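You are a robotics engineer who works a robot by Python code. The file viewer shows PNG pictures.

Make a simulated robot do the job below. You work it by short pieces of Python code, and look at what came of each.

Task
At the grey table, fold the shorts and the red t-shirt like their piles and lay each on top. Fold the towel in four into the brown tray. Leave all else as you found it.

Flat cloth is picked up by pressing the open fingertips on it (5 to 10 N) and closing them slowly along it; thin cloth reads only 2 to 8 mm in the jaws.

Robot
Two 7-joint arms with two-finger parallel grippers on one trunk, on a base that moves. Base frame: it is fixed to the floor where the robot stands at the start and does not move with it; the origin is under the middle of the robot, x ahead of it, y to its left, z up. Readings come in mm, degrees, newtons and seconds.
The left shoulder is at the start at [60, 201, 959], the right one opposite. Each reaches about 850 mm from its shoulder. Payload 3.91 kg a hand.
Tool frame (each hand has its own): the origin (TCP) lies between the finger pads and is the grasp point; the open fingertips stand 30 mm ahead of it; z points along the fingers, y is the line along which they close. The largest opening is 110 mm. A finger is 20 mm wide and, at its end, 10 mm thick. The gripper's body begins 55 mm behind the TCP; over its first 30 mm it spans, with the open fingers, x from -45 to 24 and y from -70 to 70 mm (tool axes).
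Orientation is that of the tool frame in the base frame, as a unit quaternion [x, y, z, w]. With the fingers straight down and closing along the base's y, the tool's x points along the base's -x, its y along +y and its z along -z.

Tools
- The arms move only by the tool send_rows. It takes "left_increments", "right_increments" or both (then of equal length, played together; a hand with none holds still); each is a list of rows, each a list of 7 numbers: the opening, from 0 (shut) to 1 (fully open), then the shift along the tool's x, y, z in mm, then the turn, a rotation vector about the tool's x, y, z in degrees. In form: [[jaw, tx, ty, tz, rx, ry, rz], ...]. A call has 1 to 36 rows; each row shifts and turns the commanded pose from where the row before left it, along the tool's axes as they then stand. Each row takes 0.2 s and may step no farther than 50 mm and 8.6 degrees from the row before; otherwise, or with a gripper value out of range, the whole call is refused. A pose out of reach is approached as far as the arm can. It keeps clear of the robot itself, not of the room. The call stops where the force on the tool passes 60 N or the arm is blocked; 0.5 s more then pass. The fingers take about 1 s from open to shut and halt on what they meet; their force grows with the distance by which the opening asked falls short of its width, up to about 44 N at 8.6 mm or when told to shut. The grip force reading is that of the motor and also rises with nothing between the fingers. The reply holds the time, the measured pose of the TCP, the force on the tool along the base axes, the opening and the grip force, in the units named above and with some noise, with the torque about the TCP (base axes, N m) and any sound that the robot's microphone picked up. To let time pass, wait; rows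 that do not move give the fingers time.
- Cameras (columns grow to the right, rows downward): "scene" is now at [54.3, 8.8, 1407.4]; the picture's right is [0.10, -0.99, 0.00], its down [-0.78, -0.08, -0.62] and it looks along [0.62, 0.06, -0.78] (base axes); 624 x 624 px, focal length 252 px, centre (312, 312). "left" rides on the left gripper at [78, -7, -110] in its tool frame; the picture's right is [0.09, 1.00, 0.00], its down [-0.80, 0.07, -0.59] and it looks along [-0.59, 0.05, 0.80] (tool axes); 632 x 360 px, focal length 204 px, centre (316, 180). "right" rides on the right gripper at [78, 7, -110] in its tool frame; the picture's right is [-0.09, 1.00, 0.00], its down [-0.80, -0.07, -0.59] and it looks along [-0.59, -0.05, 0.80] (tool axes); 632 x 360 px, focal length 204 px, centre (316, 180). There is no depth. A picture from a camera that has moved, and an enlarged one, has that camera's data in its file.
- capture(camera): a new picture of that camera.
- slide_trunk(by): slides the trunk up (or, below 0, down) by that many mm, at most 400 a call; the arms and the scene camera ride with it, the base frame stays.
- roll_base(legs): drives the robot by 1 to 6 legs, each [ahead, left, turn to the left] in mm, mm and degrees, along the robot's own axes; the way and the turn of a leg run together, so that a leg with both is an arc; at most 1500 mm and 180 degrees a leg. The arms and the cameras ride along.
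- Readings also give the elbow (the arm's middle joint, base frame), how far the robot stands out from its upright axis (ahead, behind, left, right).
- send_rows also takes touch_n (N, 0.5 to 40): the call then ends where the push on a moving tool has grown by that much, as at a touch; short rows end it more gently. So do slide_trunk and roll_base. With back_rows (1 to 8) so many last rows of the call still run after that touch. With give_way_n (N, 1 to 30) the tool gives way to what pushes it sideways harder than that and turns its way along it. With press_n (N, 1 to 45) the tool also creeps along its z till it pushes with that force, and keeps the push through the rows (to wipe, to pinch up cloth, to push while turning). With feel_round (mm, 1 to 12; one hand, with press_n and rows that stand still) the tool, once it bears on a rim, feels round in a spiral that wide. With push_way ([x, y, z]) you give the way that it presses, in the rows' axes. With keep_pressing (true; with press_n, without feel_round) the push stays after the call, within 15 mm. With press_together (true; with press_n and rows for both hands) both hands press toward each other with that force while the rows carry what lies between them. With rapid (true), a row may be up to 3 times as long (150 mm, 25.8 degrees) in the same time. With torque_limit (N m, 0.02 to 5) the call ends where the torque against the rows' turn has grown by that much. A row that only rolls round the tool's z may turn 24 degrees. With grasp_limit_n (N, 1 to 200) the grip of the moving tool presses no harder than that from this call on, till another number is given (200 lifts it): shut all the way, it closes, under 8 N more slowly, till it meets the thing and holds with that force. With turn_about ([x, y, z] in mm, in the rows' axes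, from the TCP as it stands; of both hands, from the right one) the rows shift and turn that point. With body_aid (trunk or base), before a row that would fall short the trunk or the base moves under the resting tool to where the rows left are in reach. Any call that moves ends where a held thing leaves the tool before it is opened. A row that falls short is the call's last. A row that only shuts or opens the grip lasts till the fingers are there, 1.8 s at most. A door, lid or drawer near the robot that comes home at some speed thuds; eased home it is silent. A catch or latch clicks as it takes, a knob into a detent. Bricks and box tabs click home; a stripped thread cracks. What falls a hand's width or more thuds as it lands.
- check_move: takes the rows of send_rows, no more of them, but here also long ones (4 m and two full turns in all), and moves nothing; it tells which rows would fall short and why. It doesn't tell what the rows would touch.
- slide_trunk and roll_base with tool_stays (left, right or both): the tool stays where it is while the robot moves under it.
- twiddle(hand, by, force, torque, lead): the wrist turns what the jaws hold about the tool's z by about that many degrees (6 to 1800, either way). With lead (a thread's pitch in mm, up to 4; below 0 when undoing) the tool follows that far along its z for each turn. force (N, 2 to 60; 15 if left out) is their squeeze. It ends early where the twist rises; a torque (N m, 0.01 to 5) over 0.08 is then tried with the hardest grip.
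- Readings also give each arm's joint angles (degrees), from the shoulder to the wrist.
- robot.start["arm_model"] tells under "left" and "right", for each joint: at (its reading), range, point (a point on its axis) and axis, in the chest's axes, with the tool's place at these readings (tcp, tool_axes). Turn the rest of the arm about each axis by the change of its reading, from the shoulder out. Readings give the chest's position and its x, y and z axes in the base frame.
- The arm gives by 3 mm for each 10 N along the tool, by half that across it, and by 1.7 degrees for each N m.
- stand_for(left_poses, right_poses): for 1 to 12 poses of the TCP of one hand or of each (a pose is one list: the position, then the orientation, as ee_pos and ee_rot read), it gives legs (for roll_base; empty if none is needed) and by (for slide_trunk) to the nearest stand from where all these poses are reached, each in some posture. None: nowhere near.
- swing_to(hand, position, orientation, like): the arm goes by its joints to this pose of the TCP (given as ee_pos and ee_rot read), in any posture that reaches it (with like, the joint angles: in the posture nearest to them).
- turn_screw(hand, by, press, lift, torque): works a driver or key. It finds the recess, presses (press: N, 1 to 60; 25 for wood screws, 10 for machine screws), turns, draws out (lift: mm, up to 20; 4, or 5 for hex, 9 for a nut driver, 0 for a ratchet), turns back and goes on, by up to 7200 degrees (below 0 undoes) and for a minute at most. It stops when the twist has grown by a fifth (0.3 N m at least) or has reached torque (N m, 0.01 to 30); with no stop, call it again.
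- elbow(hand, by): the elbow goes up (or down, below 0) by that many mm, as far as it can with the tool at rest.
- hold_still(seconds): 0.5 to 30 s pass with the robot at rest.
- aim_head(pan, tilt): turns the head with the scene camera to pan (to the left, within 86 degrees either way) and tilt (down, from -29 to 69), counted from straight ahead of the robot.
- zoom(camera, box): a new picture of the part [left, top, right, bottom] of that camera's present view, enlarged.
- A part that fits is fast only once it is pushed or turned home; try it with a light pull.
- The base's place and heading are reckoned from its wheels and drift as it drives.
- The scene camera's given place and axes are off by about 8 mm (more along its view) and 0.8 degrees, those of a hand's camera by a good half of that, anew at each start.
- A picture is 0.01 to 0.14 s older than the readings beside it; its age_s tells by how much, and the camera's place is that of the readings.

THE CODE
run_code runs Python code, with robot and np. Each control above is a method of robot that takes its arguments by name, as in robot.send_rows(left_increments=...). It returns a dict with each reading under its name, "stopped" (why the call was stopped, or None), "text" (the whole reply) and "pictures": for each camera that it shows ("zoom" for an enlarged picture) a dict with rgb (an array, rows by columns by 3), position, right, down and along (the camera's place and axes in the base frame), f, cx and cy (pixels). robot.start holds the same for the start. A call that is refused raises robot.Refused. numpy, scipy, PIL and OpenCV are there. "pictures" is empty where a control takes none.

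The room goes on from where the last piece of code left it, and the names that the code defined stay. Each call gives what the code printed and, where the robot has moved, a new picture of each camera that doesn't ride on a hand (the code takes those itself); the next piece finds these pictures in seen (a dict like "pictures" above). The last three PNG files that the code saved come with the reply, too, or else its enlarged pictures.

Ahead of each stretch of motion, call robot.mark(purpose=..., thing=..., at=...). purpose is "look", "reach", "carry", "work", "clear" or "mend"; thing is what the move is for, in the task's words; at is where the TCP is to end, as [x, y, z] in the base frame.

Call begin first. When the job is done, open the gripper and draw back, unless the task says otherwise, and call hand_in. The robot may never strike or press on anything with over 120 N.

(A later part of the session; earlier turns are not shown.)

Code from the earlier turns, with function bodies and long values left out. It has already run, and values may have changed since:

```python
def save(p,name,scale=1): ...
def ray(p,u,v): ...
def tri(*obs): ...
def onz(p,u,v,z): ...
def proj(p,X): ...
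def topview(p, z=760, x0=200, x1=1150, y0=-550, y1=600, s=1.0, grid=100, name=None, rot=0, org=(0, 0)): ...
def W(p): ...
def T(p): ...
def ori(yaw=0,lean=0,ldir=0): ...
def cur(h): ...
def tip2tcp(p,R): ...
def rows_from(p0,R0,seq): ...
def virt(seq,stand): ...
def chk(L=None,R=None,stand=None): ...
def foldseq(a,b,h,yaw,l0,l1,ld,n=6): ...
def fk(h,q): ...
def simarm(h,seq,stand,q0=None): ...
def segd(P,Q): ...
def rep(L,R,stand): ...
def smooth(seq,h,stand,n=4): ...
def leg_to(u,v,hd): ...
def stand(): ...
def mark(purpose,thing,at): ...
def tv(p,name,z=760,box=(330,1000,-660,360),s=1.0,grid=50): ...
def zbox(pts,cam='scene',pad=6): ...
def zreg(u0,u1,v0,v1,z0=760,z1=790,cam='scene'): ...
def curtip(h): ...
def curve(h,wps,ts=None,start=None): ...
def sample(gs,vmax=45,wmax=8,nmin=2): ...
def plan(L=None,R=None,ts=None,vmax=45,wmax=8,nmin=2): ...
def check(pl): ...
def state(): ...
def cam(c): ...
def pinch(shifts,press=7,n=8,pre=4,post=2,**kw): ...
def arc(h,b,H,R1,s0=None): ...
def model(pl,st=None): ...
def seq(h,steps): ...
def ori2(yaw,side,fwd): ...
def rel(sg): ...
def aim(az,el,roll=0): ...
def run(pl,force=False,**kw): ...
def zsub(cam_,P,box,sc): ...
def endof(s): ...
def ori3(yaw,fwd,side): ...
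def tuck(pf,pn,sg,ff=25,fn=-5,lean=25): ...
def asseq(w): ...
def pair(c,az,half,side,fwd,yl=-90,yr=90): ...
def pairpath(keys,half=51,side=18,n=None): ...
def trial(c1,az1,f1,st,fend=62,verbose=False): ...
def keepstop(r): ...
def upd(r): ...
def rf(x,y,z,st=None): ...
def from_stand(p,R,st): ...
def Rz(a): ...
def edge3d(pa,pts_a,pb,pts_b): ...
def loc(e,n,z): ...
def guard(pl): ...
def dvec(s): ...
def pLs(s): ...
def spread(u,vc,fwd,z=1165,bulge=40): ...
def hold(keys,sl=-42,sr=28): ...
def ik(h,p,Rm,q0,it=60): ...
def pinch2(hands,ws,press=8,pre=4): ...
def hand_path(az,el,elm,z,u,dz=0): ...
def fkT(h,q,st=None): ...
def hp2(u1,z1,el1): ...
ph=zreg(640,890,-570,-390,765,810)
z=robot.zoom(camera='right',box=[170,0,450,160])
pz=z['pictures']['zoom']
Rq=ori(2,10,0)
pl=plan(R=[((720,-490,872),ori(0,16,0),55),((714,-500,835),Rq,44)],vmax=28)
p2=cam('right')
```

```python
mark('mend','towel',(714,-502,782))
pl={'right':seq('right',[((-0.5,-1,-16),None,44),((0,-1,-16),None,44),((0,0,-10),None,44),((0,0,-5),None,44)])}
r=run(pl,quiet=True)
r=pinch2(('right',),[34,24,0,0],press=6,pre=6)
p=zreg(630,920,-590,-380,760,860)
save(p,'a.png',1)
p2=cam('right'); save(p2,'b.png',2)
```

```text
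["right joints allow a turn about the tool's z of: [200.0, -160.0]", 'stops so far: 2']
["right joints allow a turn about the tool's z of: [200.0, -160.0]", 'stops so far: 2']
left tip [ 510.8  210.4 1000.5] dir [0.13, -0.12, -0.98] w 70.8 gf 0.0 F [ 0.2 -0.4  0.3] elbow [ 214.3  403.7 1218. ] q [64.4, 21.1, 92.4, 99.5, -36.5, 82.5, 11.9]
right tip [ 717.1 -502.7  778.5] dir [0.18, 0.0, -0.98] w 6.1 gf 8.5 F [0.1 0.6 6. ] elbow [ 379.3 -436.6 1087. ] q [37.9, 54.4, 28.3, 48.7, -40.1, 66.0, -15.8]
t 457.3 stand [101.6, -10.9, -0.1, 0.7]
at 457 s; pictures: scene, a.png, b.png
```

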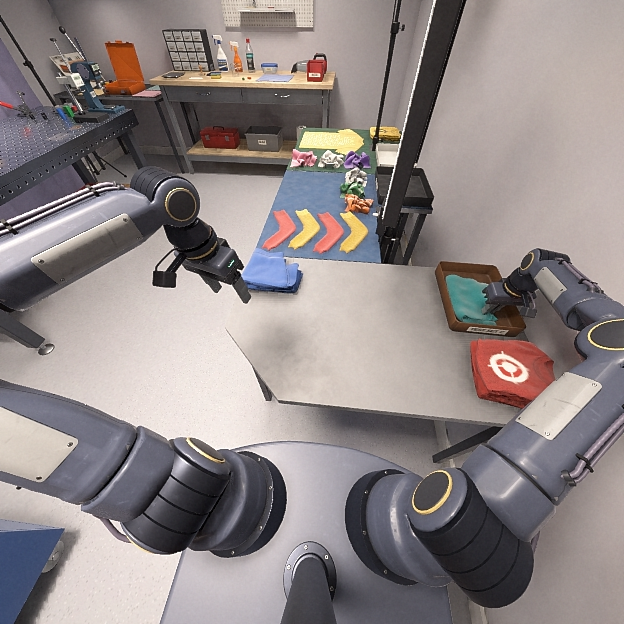

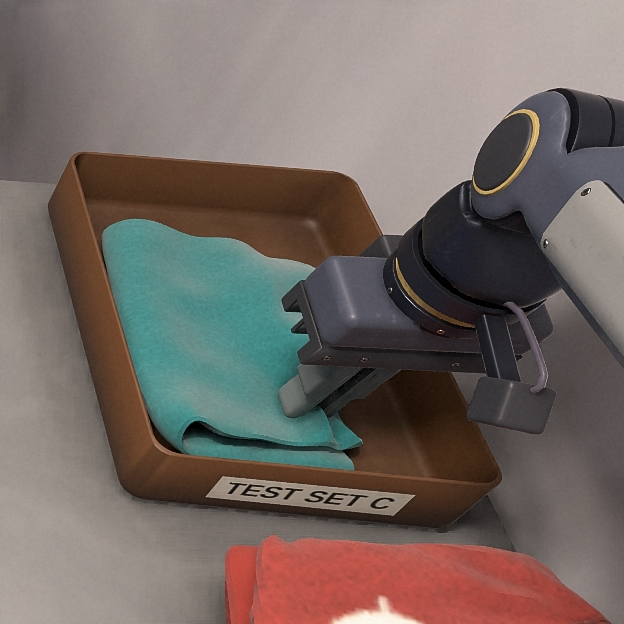

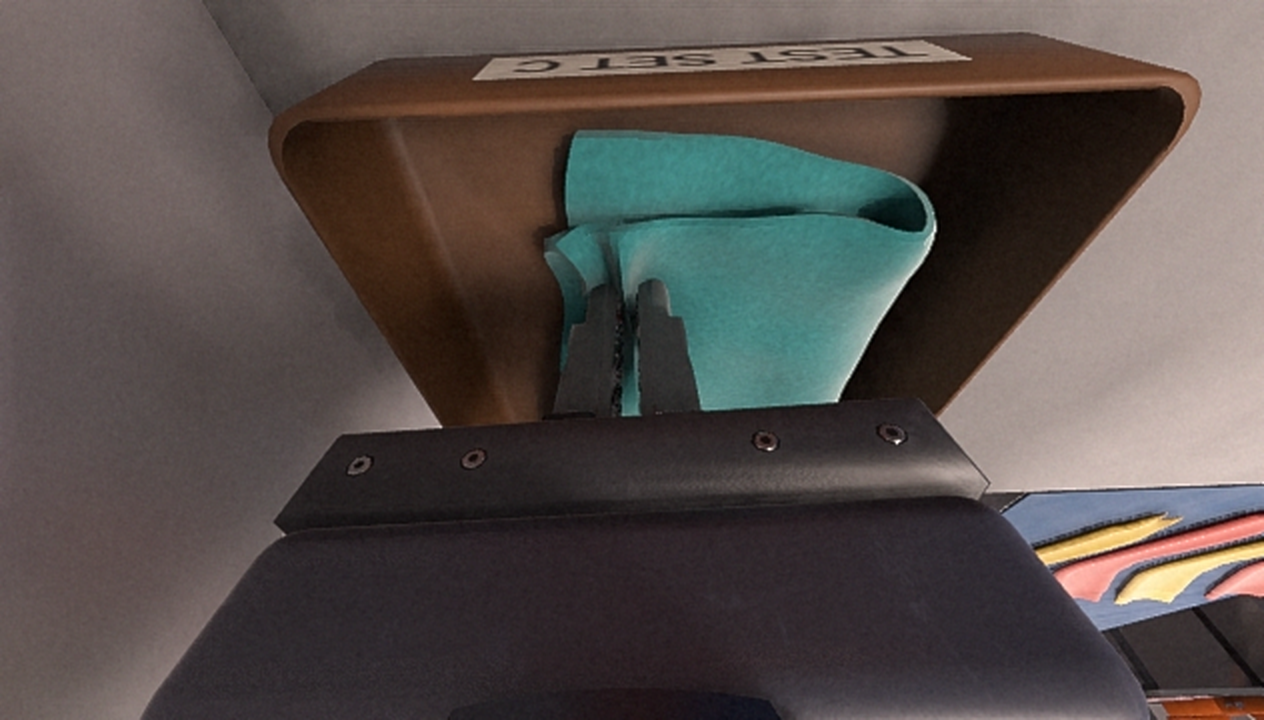

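```python
mark('mend','towel',(692,-488,786))
pl={'right':seq('right',[((0,0,1),None,0),((-1,0,7),None,0),((-5,2,5),ori(0.5,10,0),0),((-8,4,0),ori(-2,10,0),0),((-7,5,-1),ori(-4.5,10,0),0),((-4,3,-3),ori(-6,10,0),0)])}
r=run(pl)
p=zreg(630,920,-590,-380,760,860)
save(p,'a.png',1)
p2=cam('right'); save(p2,'b.png',2)
tv(p2,'c.png',778,box=(600,900,-600,-360),s=3)
```

```text
["right joints allow a turn about the tool's z of: [210.0, -170.0]", 'stops so far: 2']
left tip [ 511.   210.  1000.6] dir [0.13, -0.12, -0.98] w 70.8 gf 0.0 F [ 0.1 -0.6  0.5] elbow [ 214.3  403.7 1218. ] q [64.5, 21.0, 92.5, 99.5, -36.5, 82.5, 11.9]
right tip [ 691.7 -488.3  784.6] dir [0.18, -0.0, -0.98] w 5.8 gf 7.1 F [ 2.2 -0.6  0.8] elbow [ 356.8 -436.4 1118. ] q [39.2, 48.0, 26.5, 60.4, -38.7, 61.0, -4.2]
t 458.9 stand [101.6, -10.9, -0.1, 0.7]
at 459 s; pictures: scene, a.png, b.png, c.png
```

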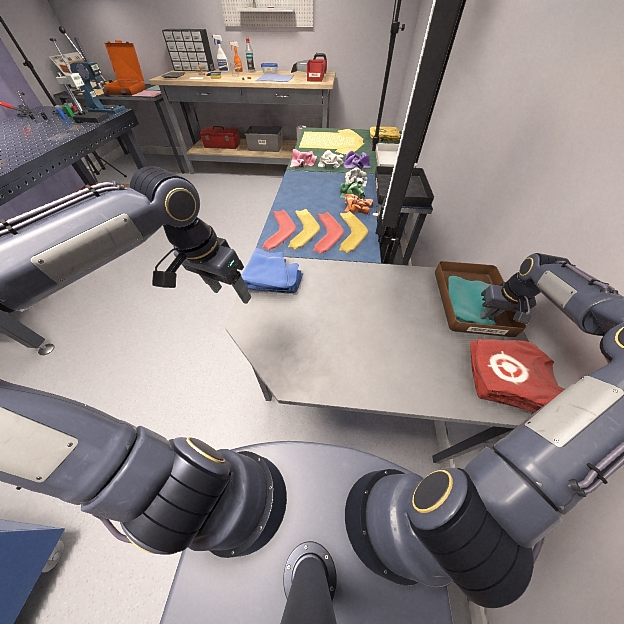

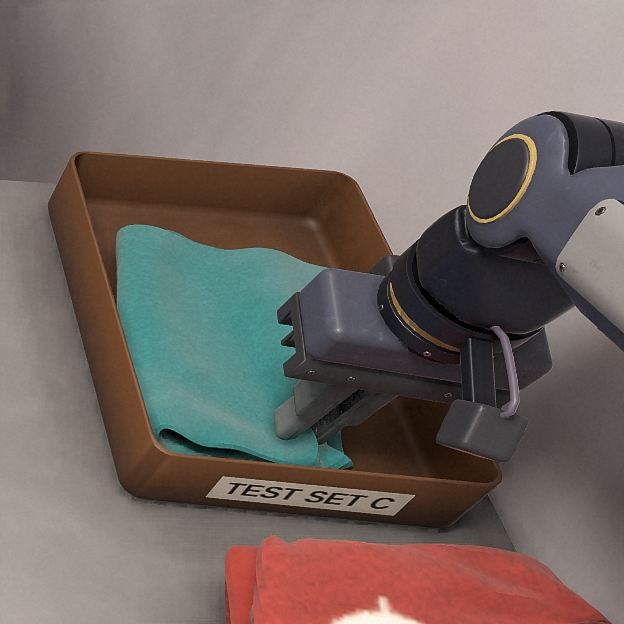

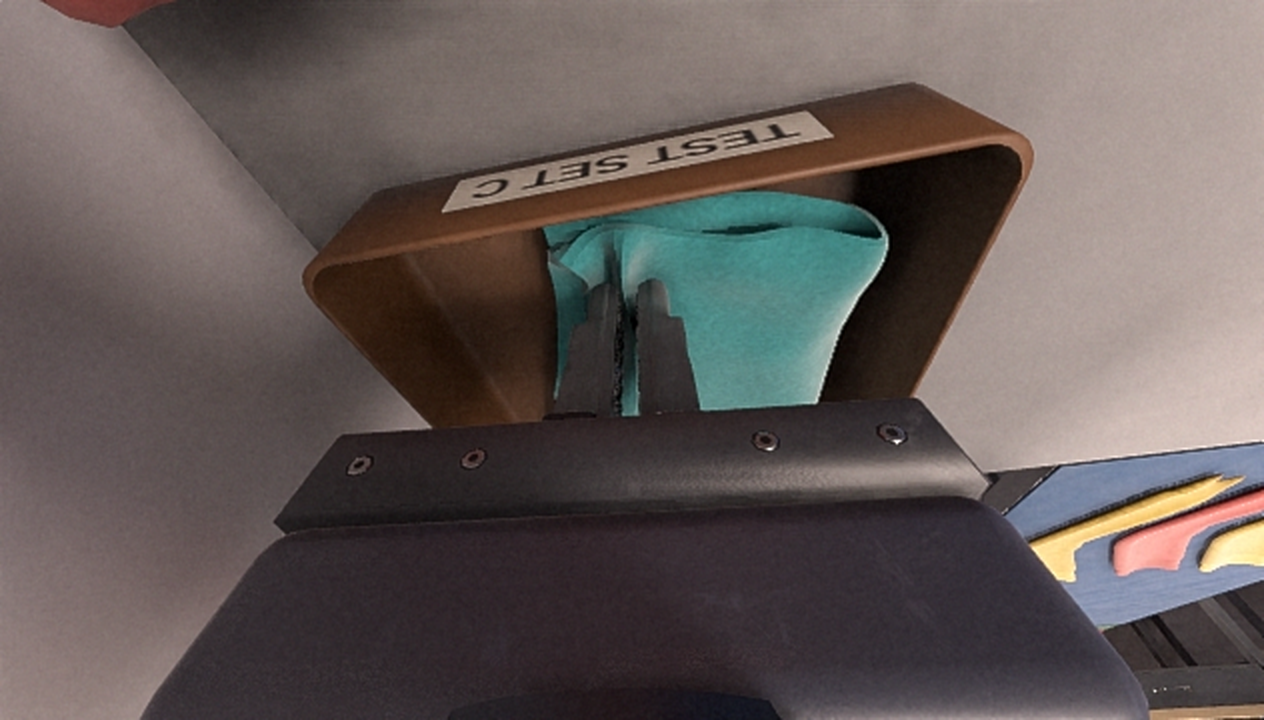

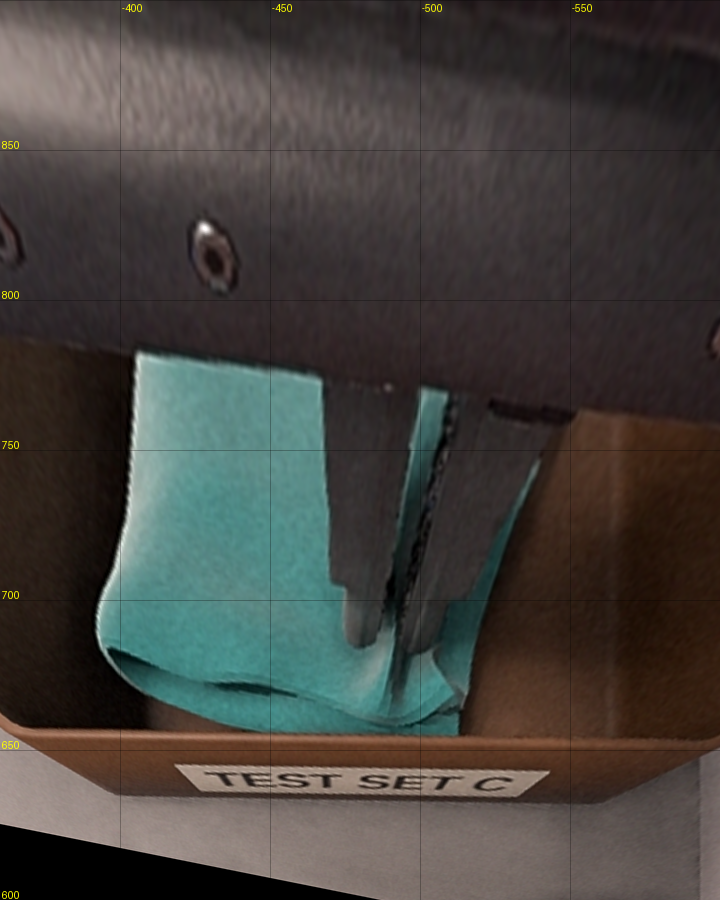

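```python
mark('mend','towel',(691,-488,780))
pl={'right':seq('right',[((-0.5,0,-4),None,0),((0,0,-1.5),None,16),((0,0,0),None,24),((0,0,0),None,32),((0,0,0),None,40),((0,0,0),None,44),((0,0,0),None,44)])}
r=run(pl)
mark('clear','towel',(690,-465,915))
R0=curtip('right')[1]
pl=plan(R=[((692,-488,812),R0,46),((693,-482,865),ori(-5,12,0),60),((690,-465,915),ori(-3,15,0),70)],vmax=30)
print(check(pl))
r=run(pl)
ph=zreg(640,890,-570,-390,765,810)
save(ph,'a.png',2)
p2=cam('right'); save(p2,'b.png',2)
tv(p2,'c.png',780,box=(600,920,-600,-360),s=3)
```

```text
["right joints allow a turn about the tool's z of: [210.0, -180.0]", 'stops so far: 2']
left tip [ 511.   210.1 1000.5] dir [0.13, -0.12, -0.98] w 70.8 gf 0.1 F [ 0.1 -0.6  0.2] elbow [ 214.3  403.7 1218. ] q [64.4, 21.0, 92.4, 99.5, -36.5, 82.5, 11.9]
right tip [ 691.5 -488.6  780.3] dir [0.18, -0.0, -0.98] w 43.2 gf 0.0 F [ 1.4 -0.3  4.2] elbow [ 357.4 -437.7 1116. ] q [39.4, 48.3, 26.4, 60.5, -38.7, 60.4, -4.3]
t 460.5 stand [101.6, -10.9, -0.1, 0.7]
every row is in reach
["right joints allow a turn about the tool's z of: [190.0, -170.0]", 'stops so far: 2']
left tip [ 511.   210.  1000.5] dir [0.13, -0.12, -0.98] w 70.8 gf 0.0 F [ 0.1 -0.5  0.5] elbow [ 214.3  403.7 1218. ] q [64.4, 21.0, 92.4, 99.5, -36.5, 82.5, 11.9]
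right tip [ 689.9 -464.9  913.5] dir [0.25, 0.0, -0.97] w 70.5 gf 0.1 F [ 0.7 -0.3  0.1] elbow [ 322.3 -417.6 1174. ] q [37.2, 36.4, 31.4, 60.3, -35.3, 69.7, -6.2]
t 462.5 stand [101.6, -10.9, -0.1, 0.8]
at 463 s; pictures: scene, a.png, b.png, c.png
```

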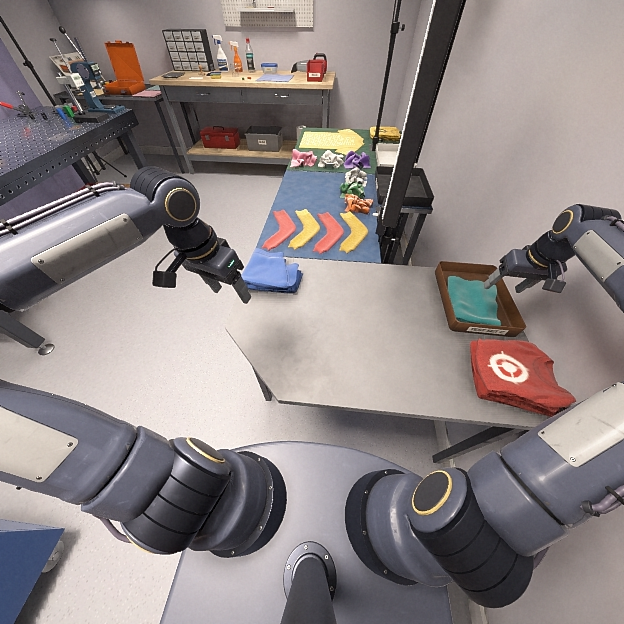

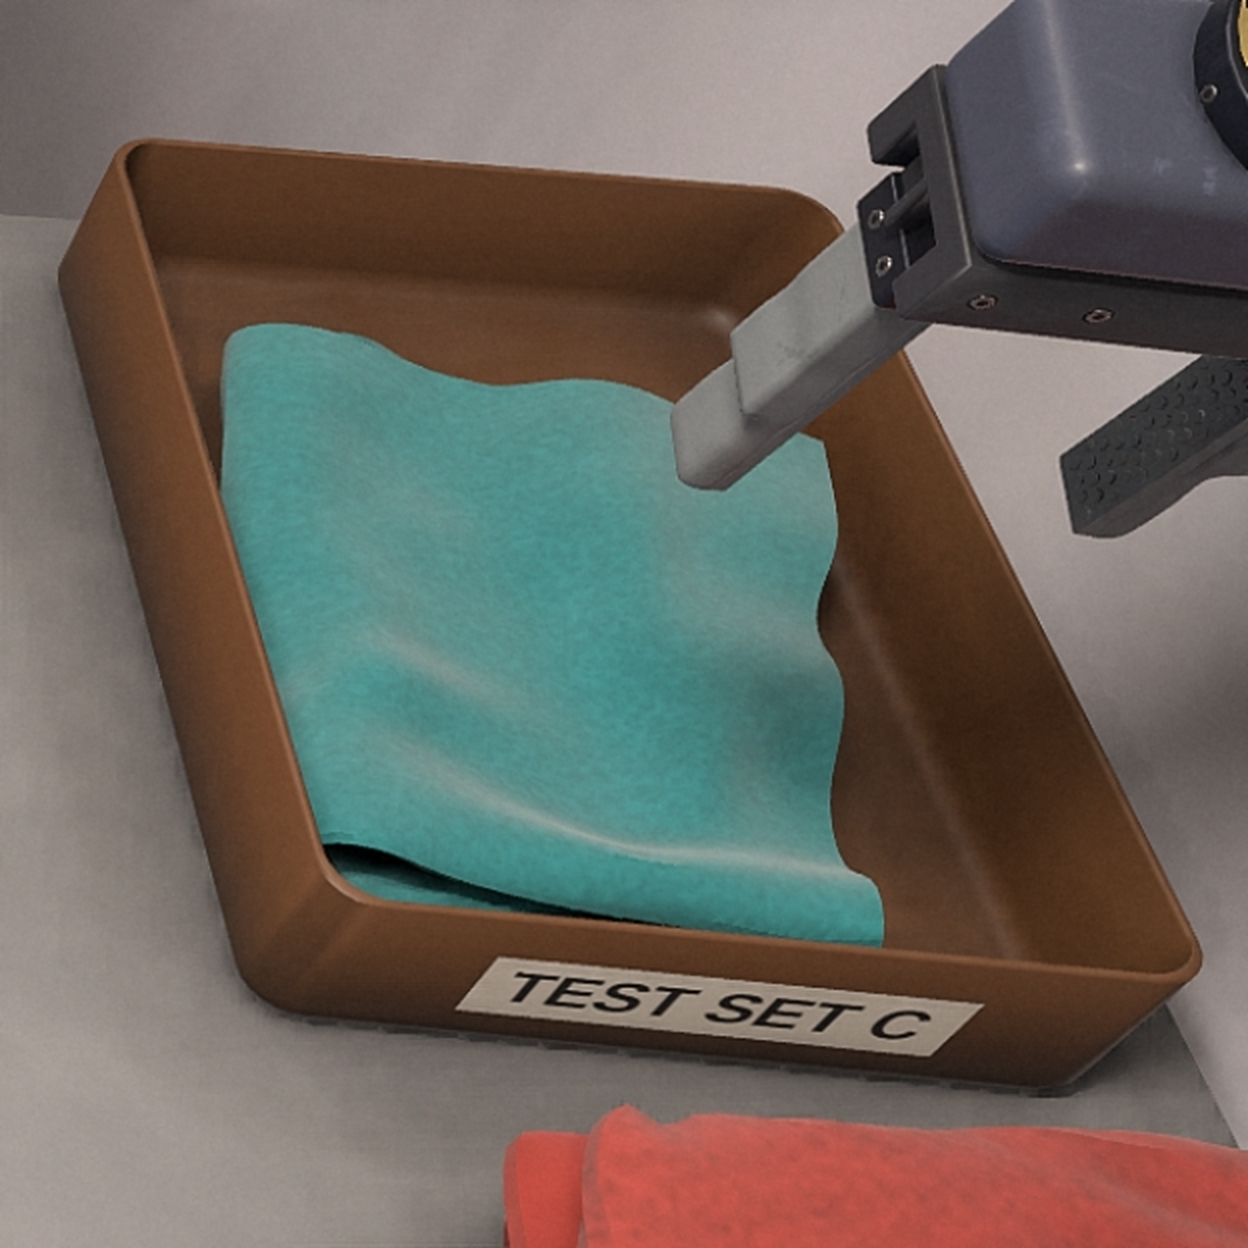

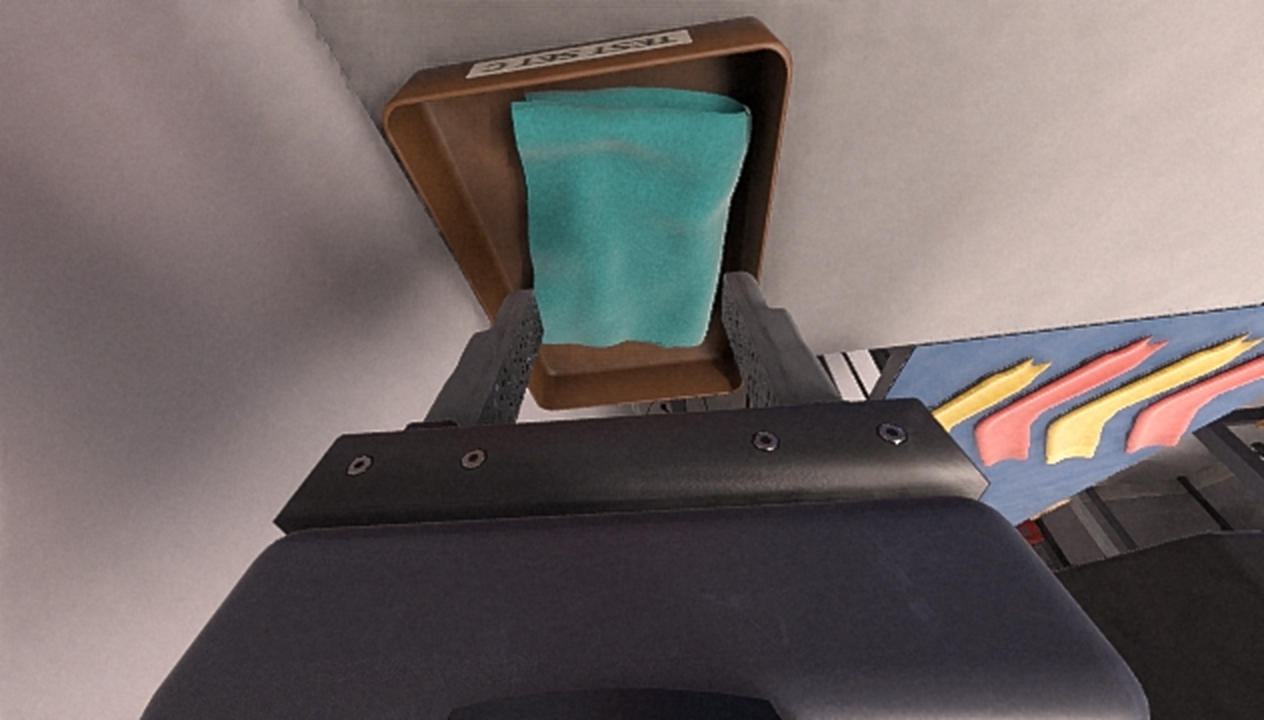

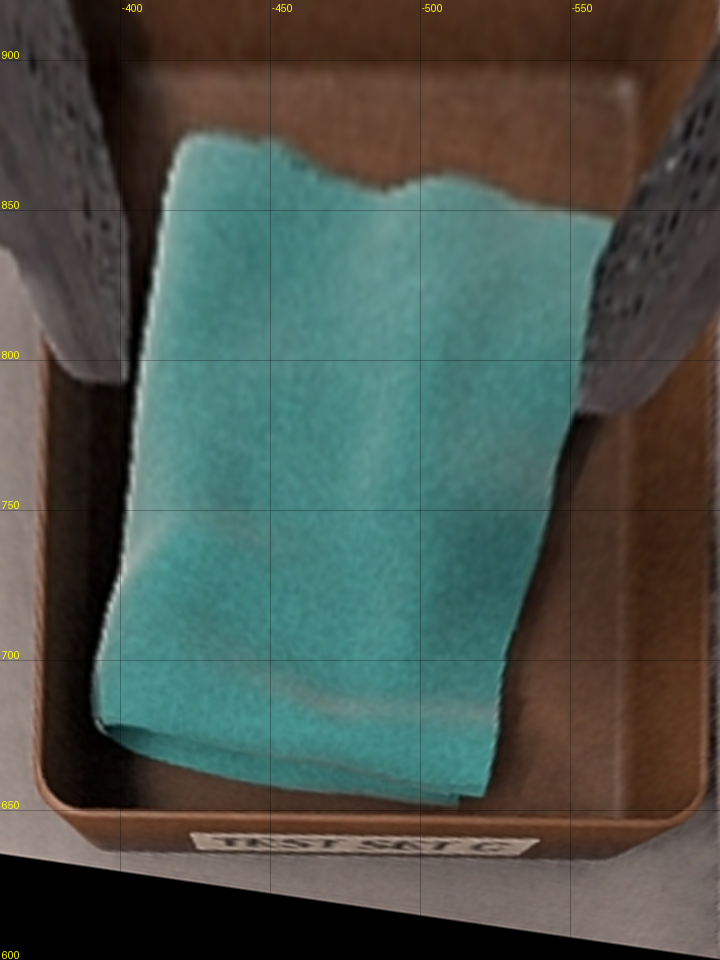

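```python
mark('clear','towel',(540,-300,1000))
pl=plan(R=[((630,-400,965),ori(0,14,0),70),((540,-300,1000),ori(5,12,0),70)],vmax=40)
print(check(pl))
r=run(pl)
pa=zreg(630,920,-590,-380,760,830); save(pa,'a.png',1)
pb=zreg(400,600,-610,-385,760,850); save(pb,'b.png',1)
s=cam('scene')
z=robot.zoom(camera='scene',box=[222,222,326,326]); save(z['pictures']['zoom'],'c.png',1)
```

```text
every row is in reach
["right joints allow a turn about the tool's z of: [170.0, -210.0]", 'stops so far: 2']
left tip [ 511.   210.5 1000.4] dir [0.13, -0.12, -0.98] w 70.8 gf 0.0 F [ 0.5 -0.5  0.5] elbow [ 214.3  403.7 1218. ] q [64.2, 21.1, 92.2, 99.4, -36.6, 82.6, 11.9]
right tip [ 539.8 -298.5  999.5] dir [0.21, -0.01, -0.98] w 70.5 gf 0.0 F [ 0.8  0.  -0.2] elbow [ 182.5 -338.4 1272. ] q [33.3, 4.1, 37.4, 96.6, -24.7, 70.2, 3.2]
t 464.6 stand [101.6, -10.9, -0.1, 0.8]
at 465 s; pictures: scene, a.png, b.png, c.png
```

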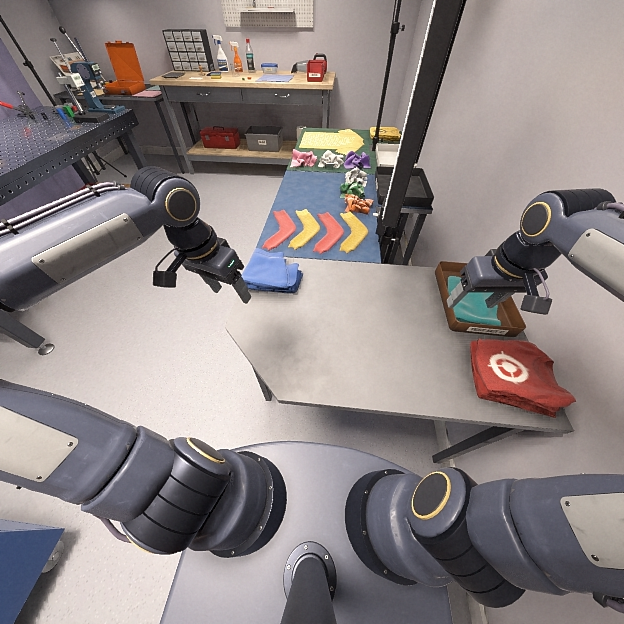

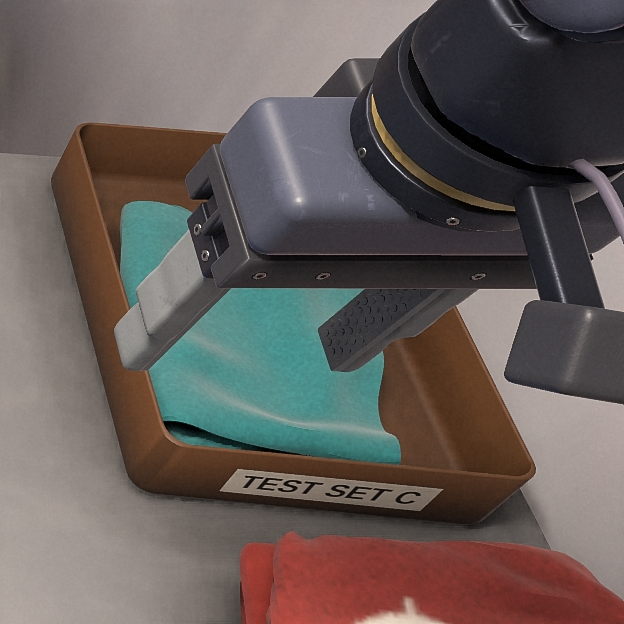

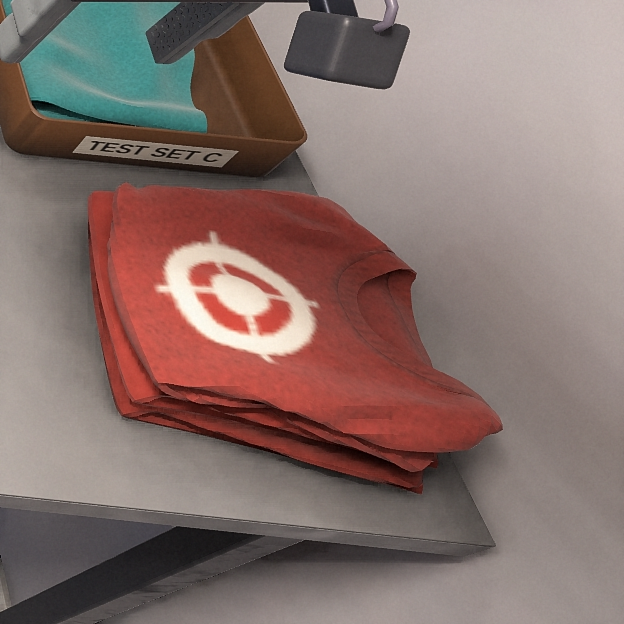

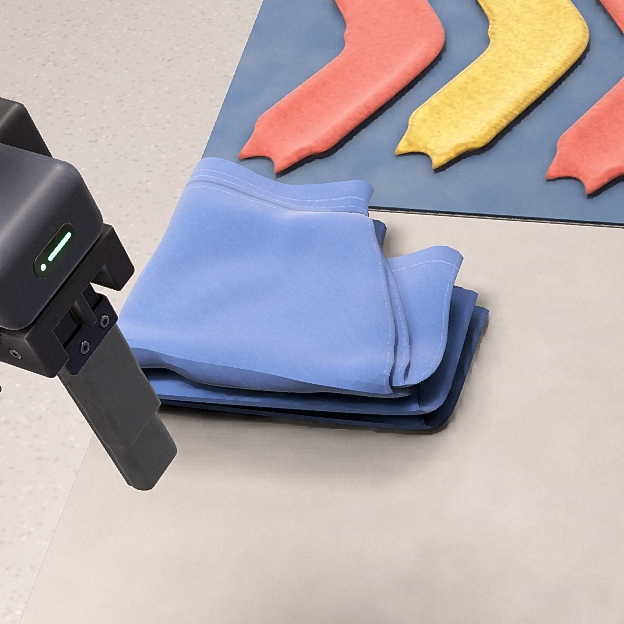

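```python
p2=cam('right'); save(p2,'a.png',2)
tv(p2,'b.png',825,box=(370,650,-650,-360),s=3)
tv(pb,'c.png',825,box=(370,650,-650,-360),s=3)
print(state())
```

```text
left tip [ 511.   210.5 1000.4] dir [0.13, -0.12, -0.98] w 70.8 gf 0.0 F [ 0.5 -0.5  0.5] elbow [ 214.3  403.7 1218. ] q [64.2, 21.1, 92.2, 99.4, -36.6, 82.6, 11.9]
right tip [ 539.8 -298.5  999.5] dir [0.21, -0.01, -0.98] w 70.5 gf 0.0 F [ 0.8  0.  -0.2] elbow [ 182.5 -338.4 1272. ] q [33.3, 4.1, 37.4, 96.6, -24.7, 70.2, 3.2]
t 464.6 stand [101.6, -10.9, -0.1, 0.8]
None
at 465 s; pictures: a.png, b.png, c.png
```

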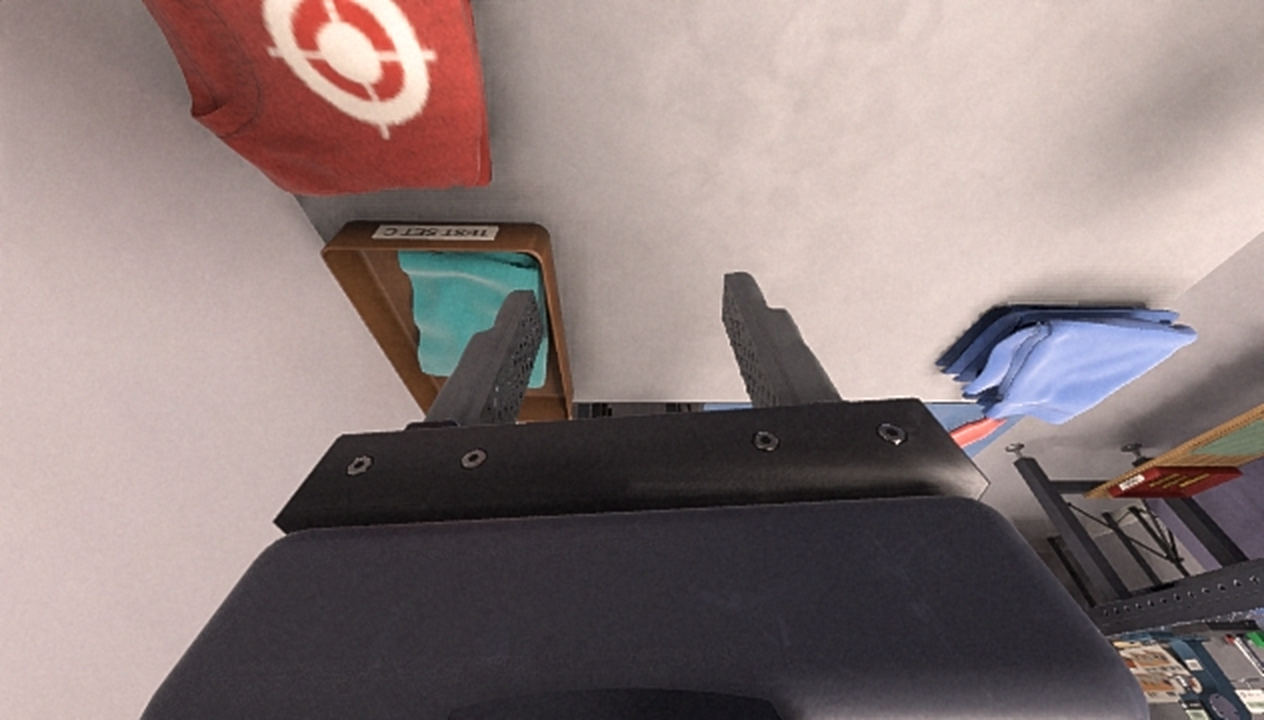

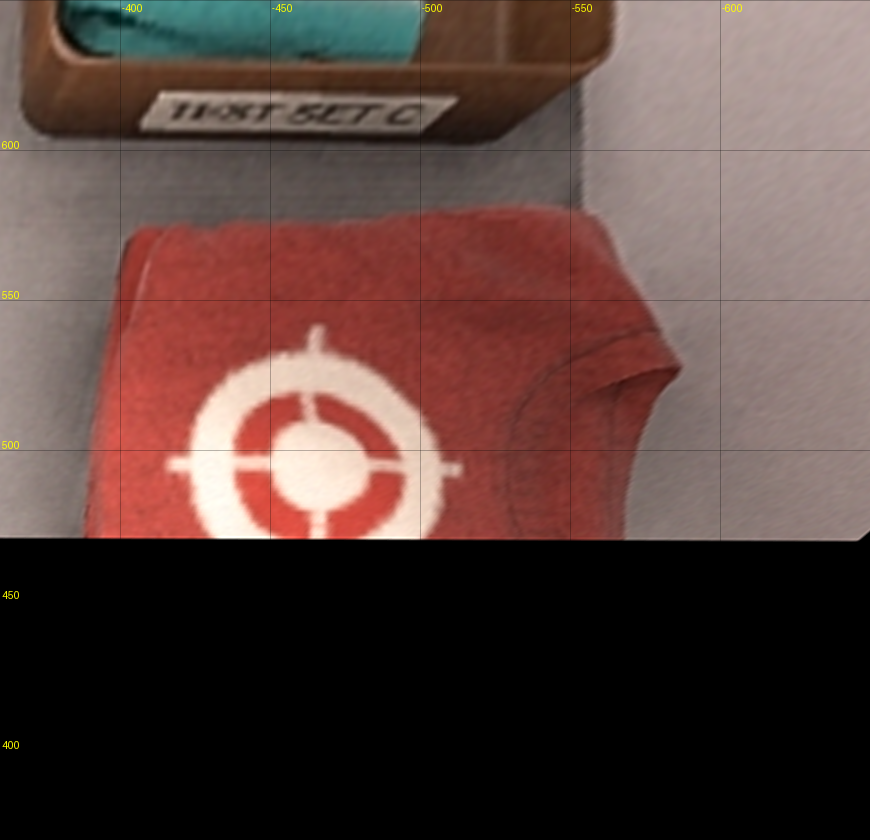

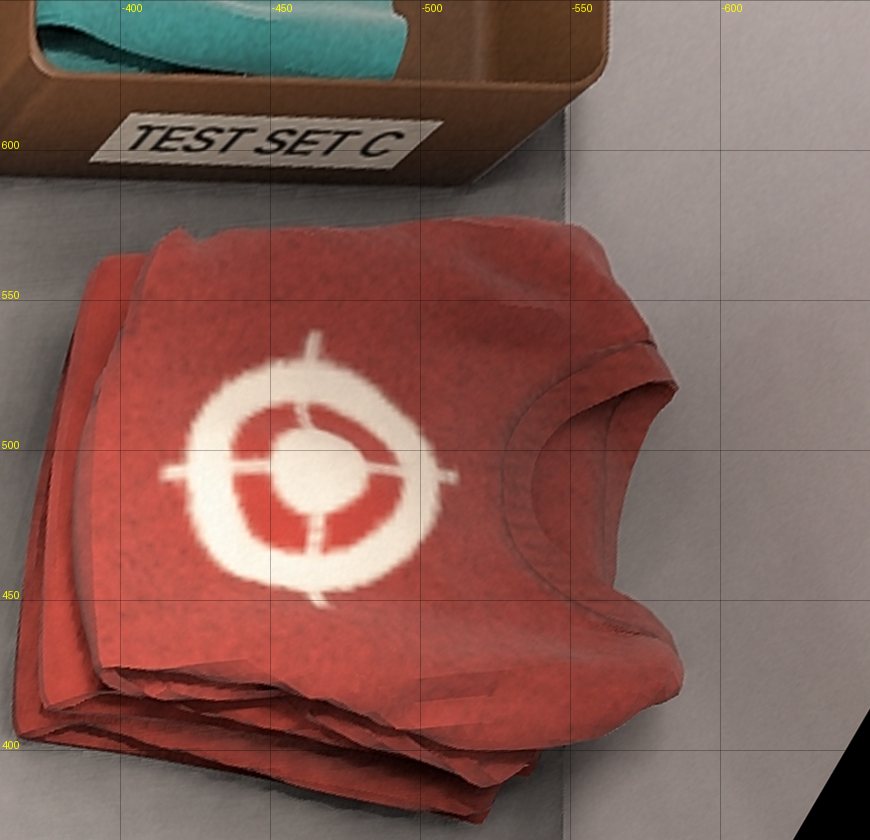

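Request:
hand_in()

```text
Handed in.
```

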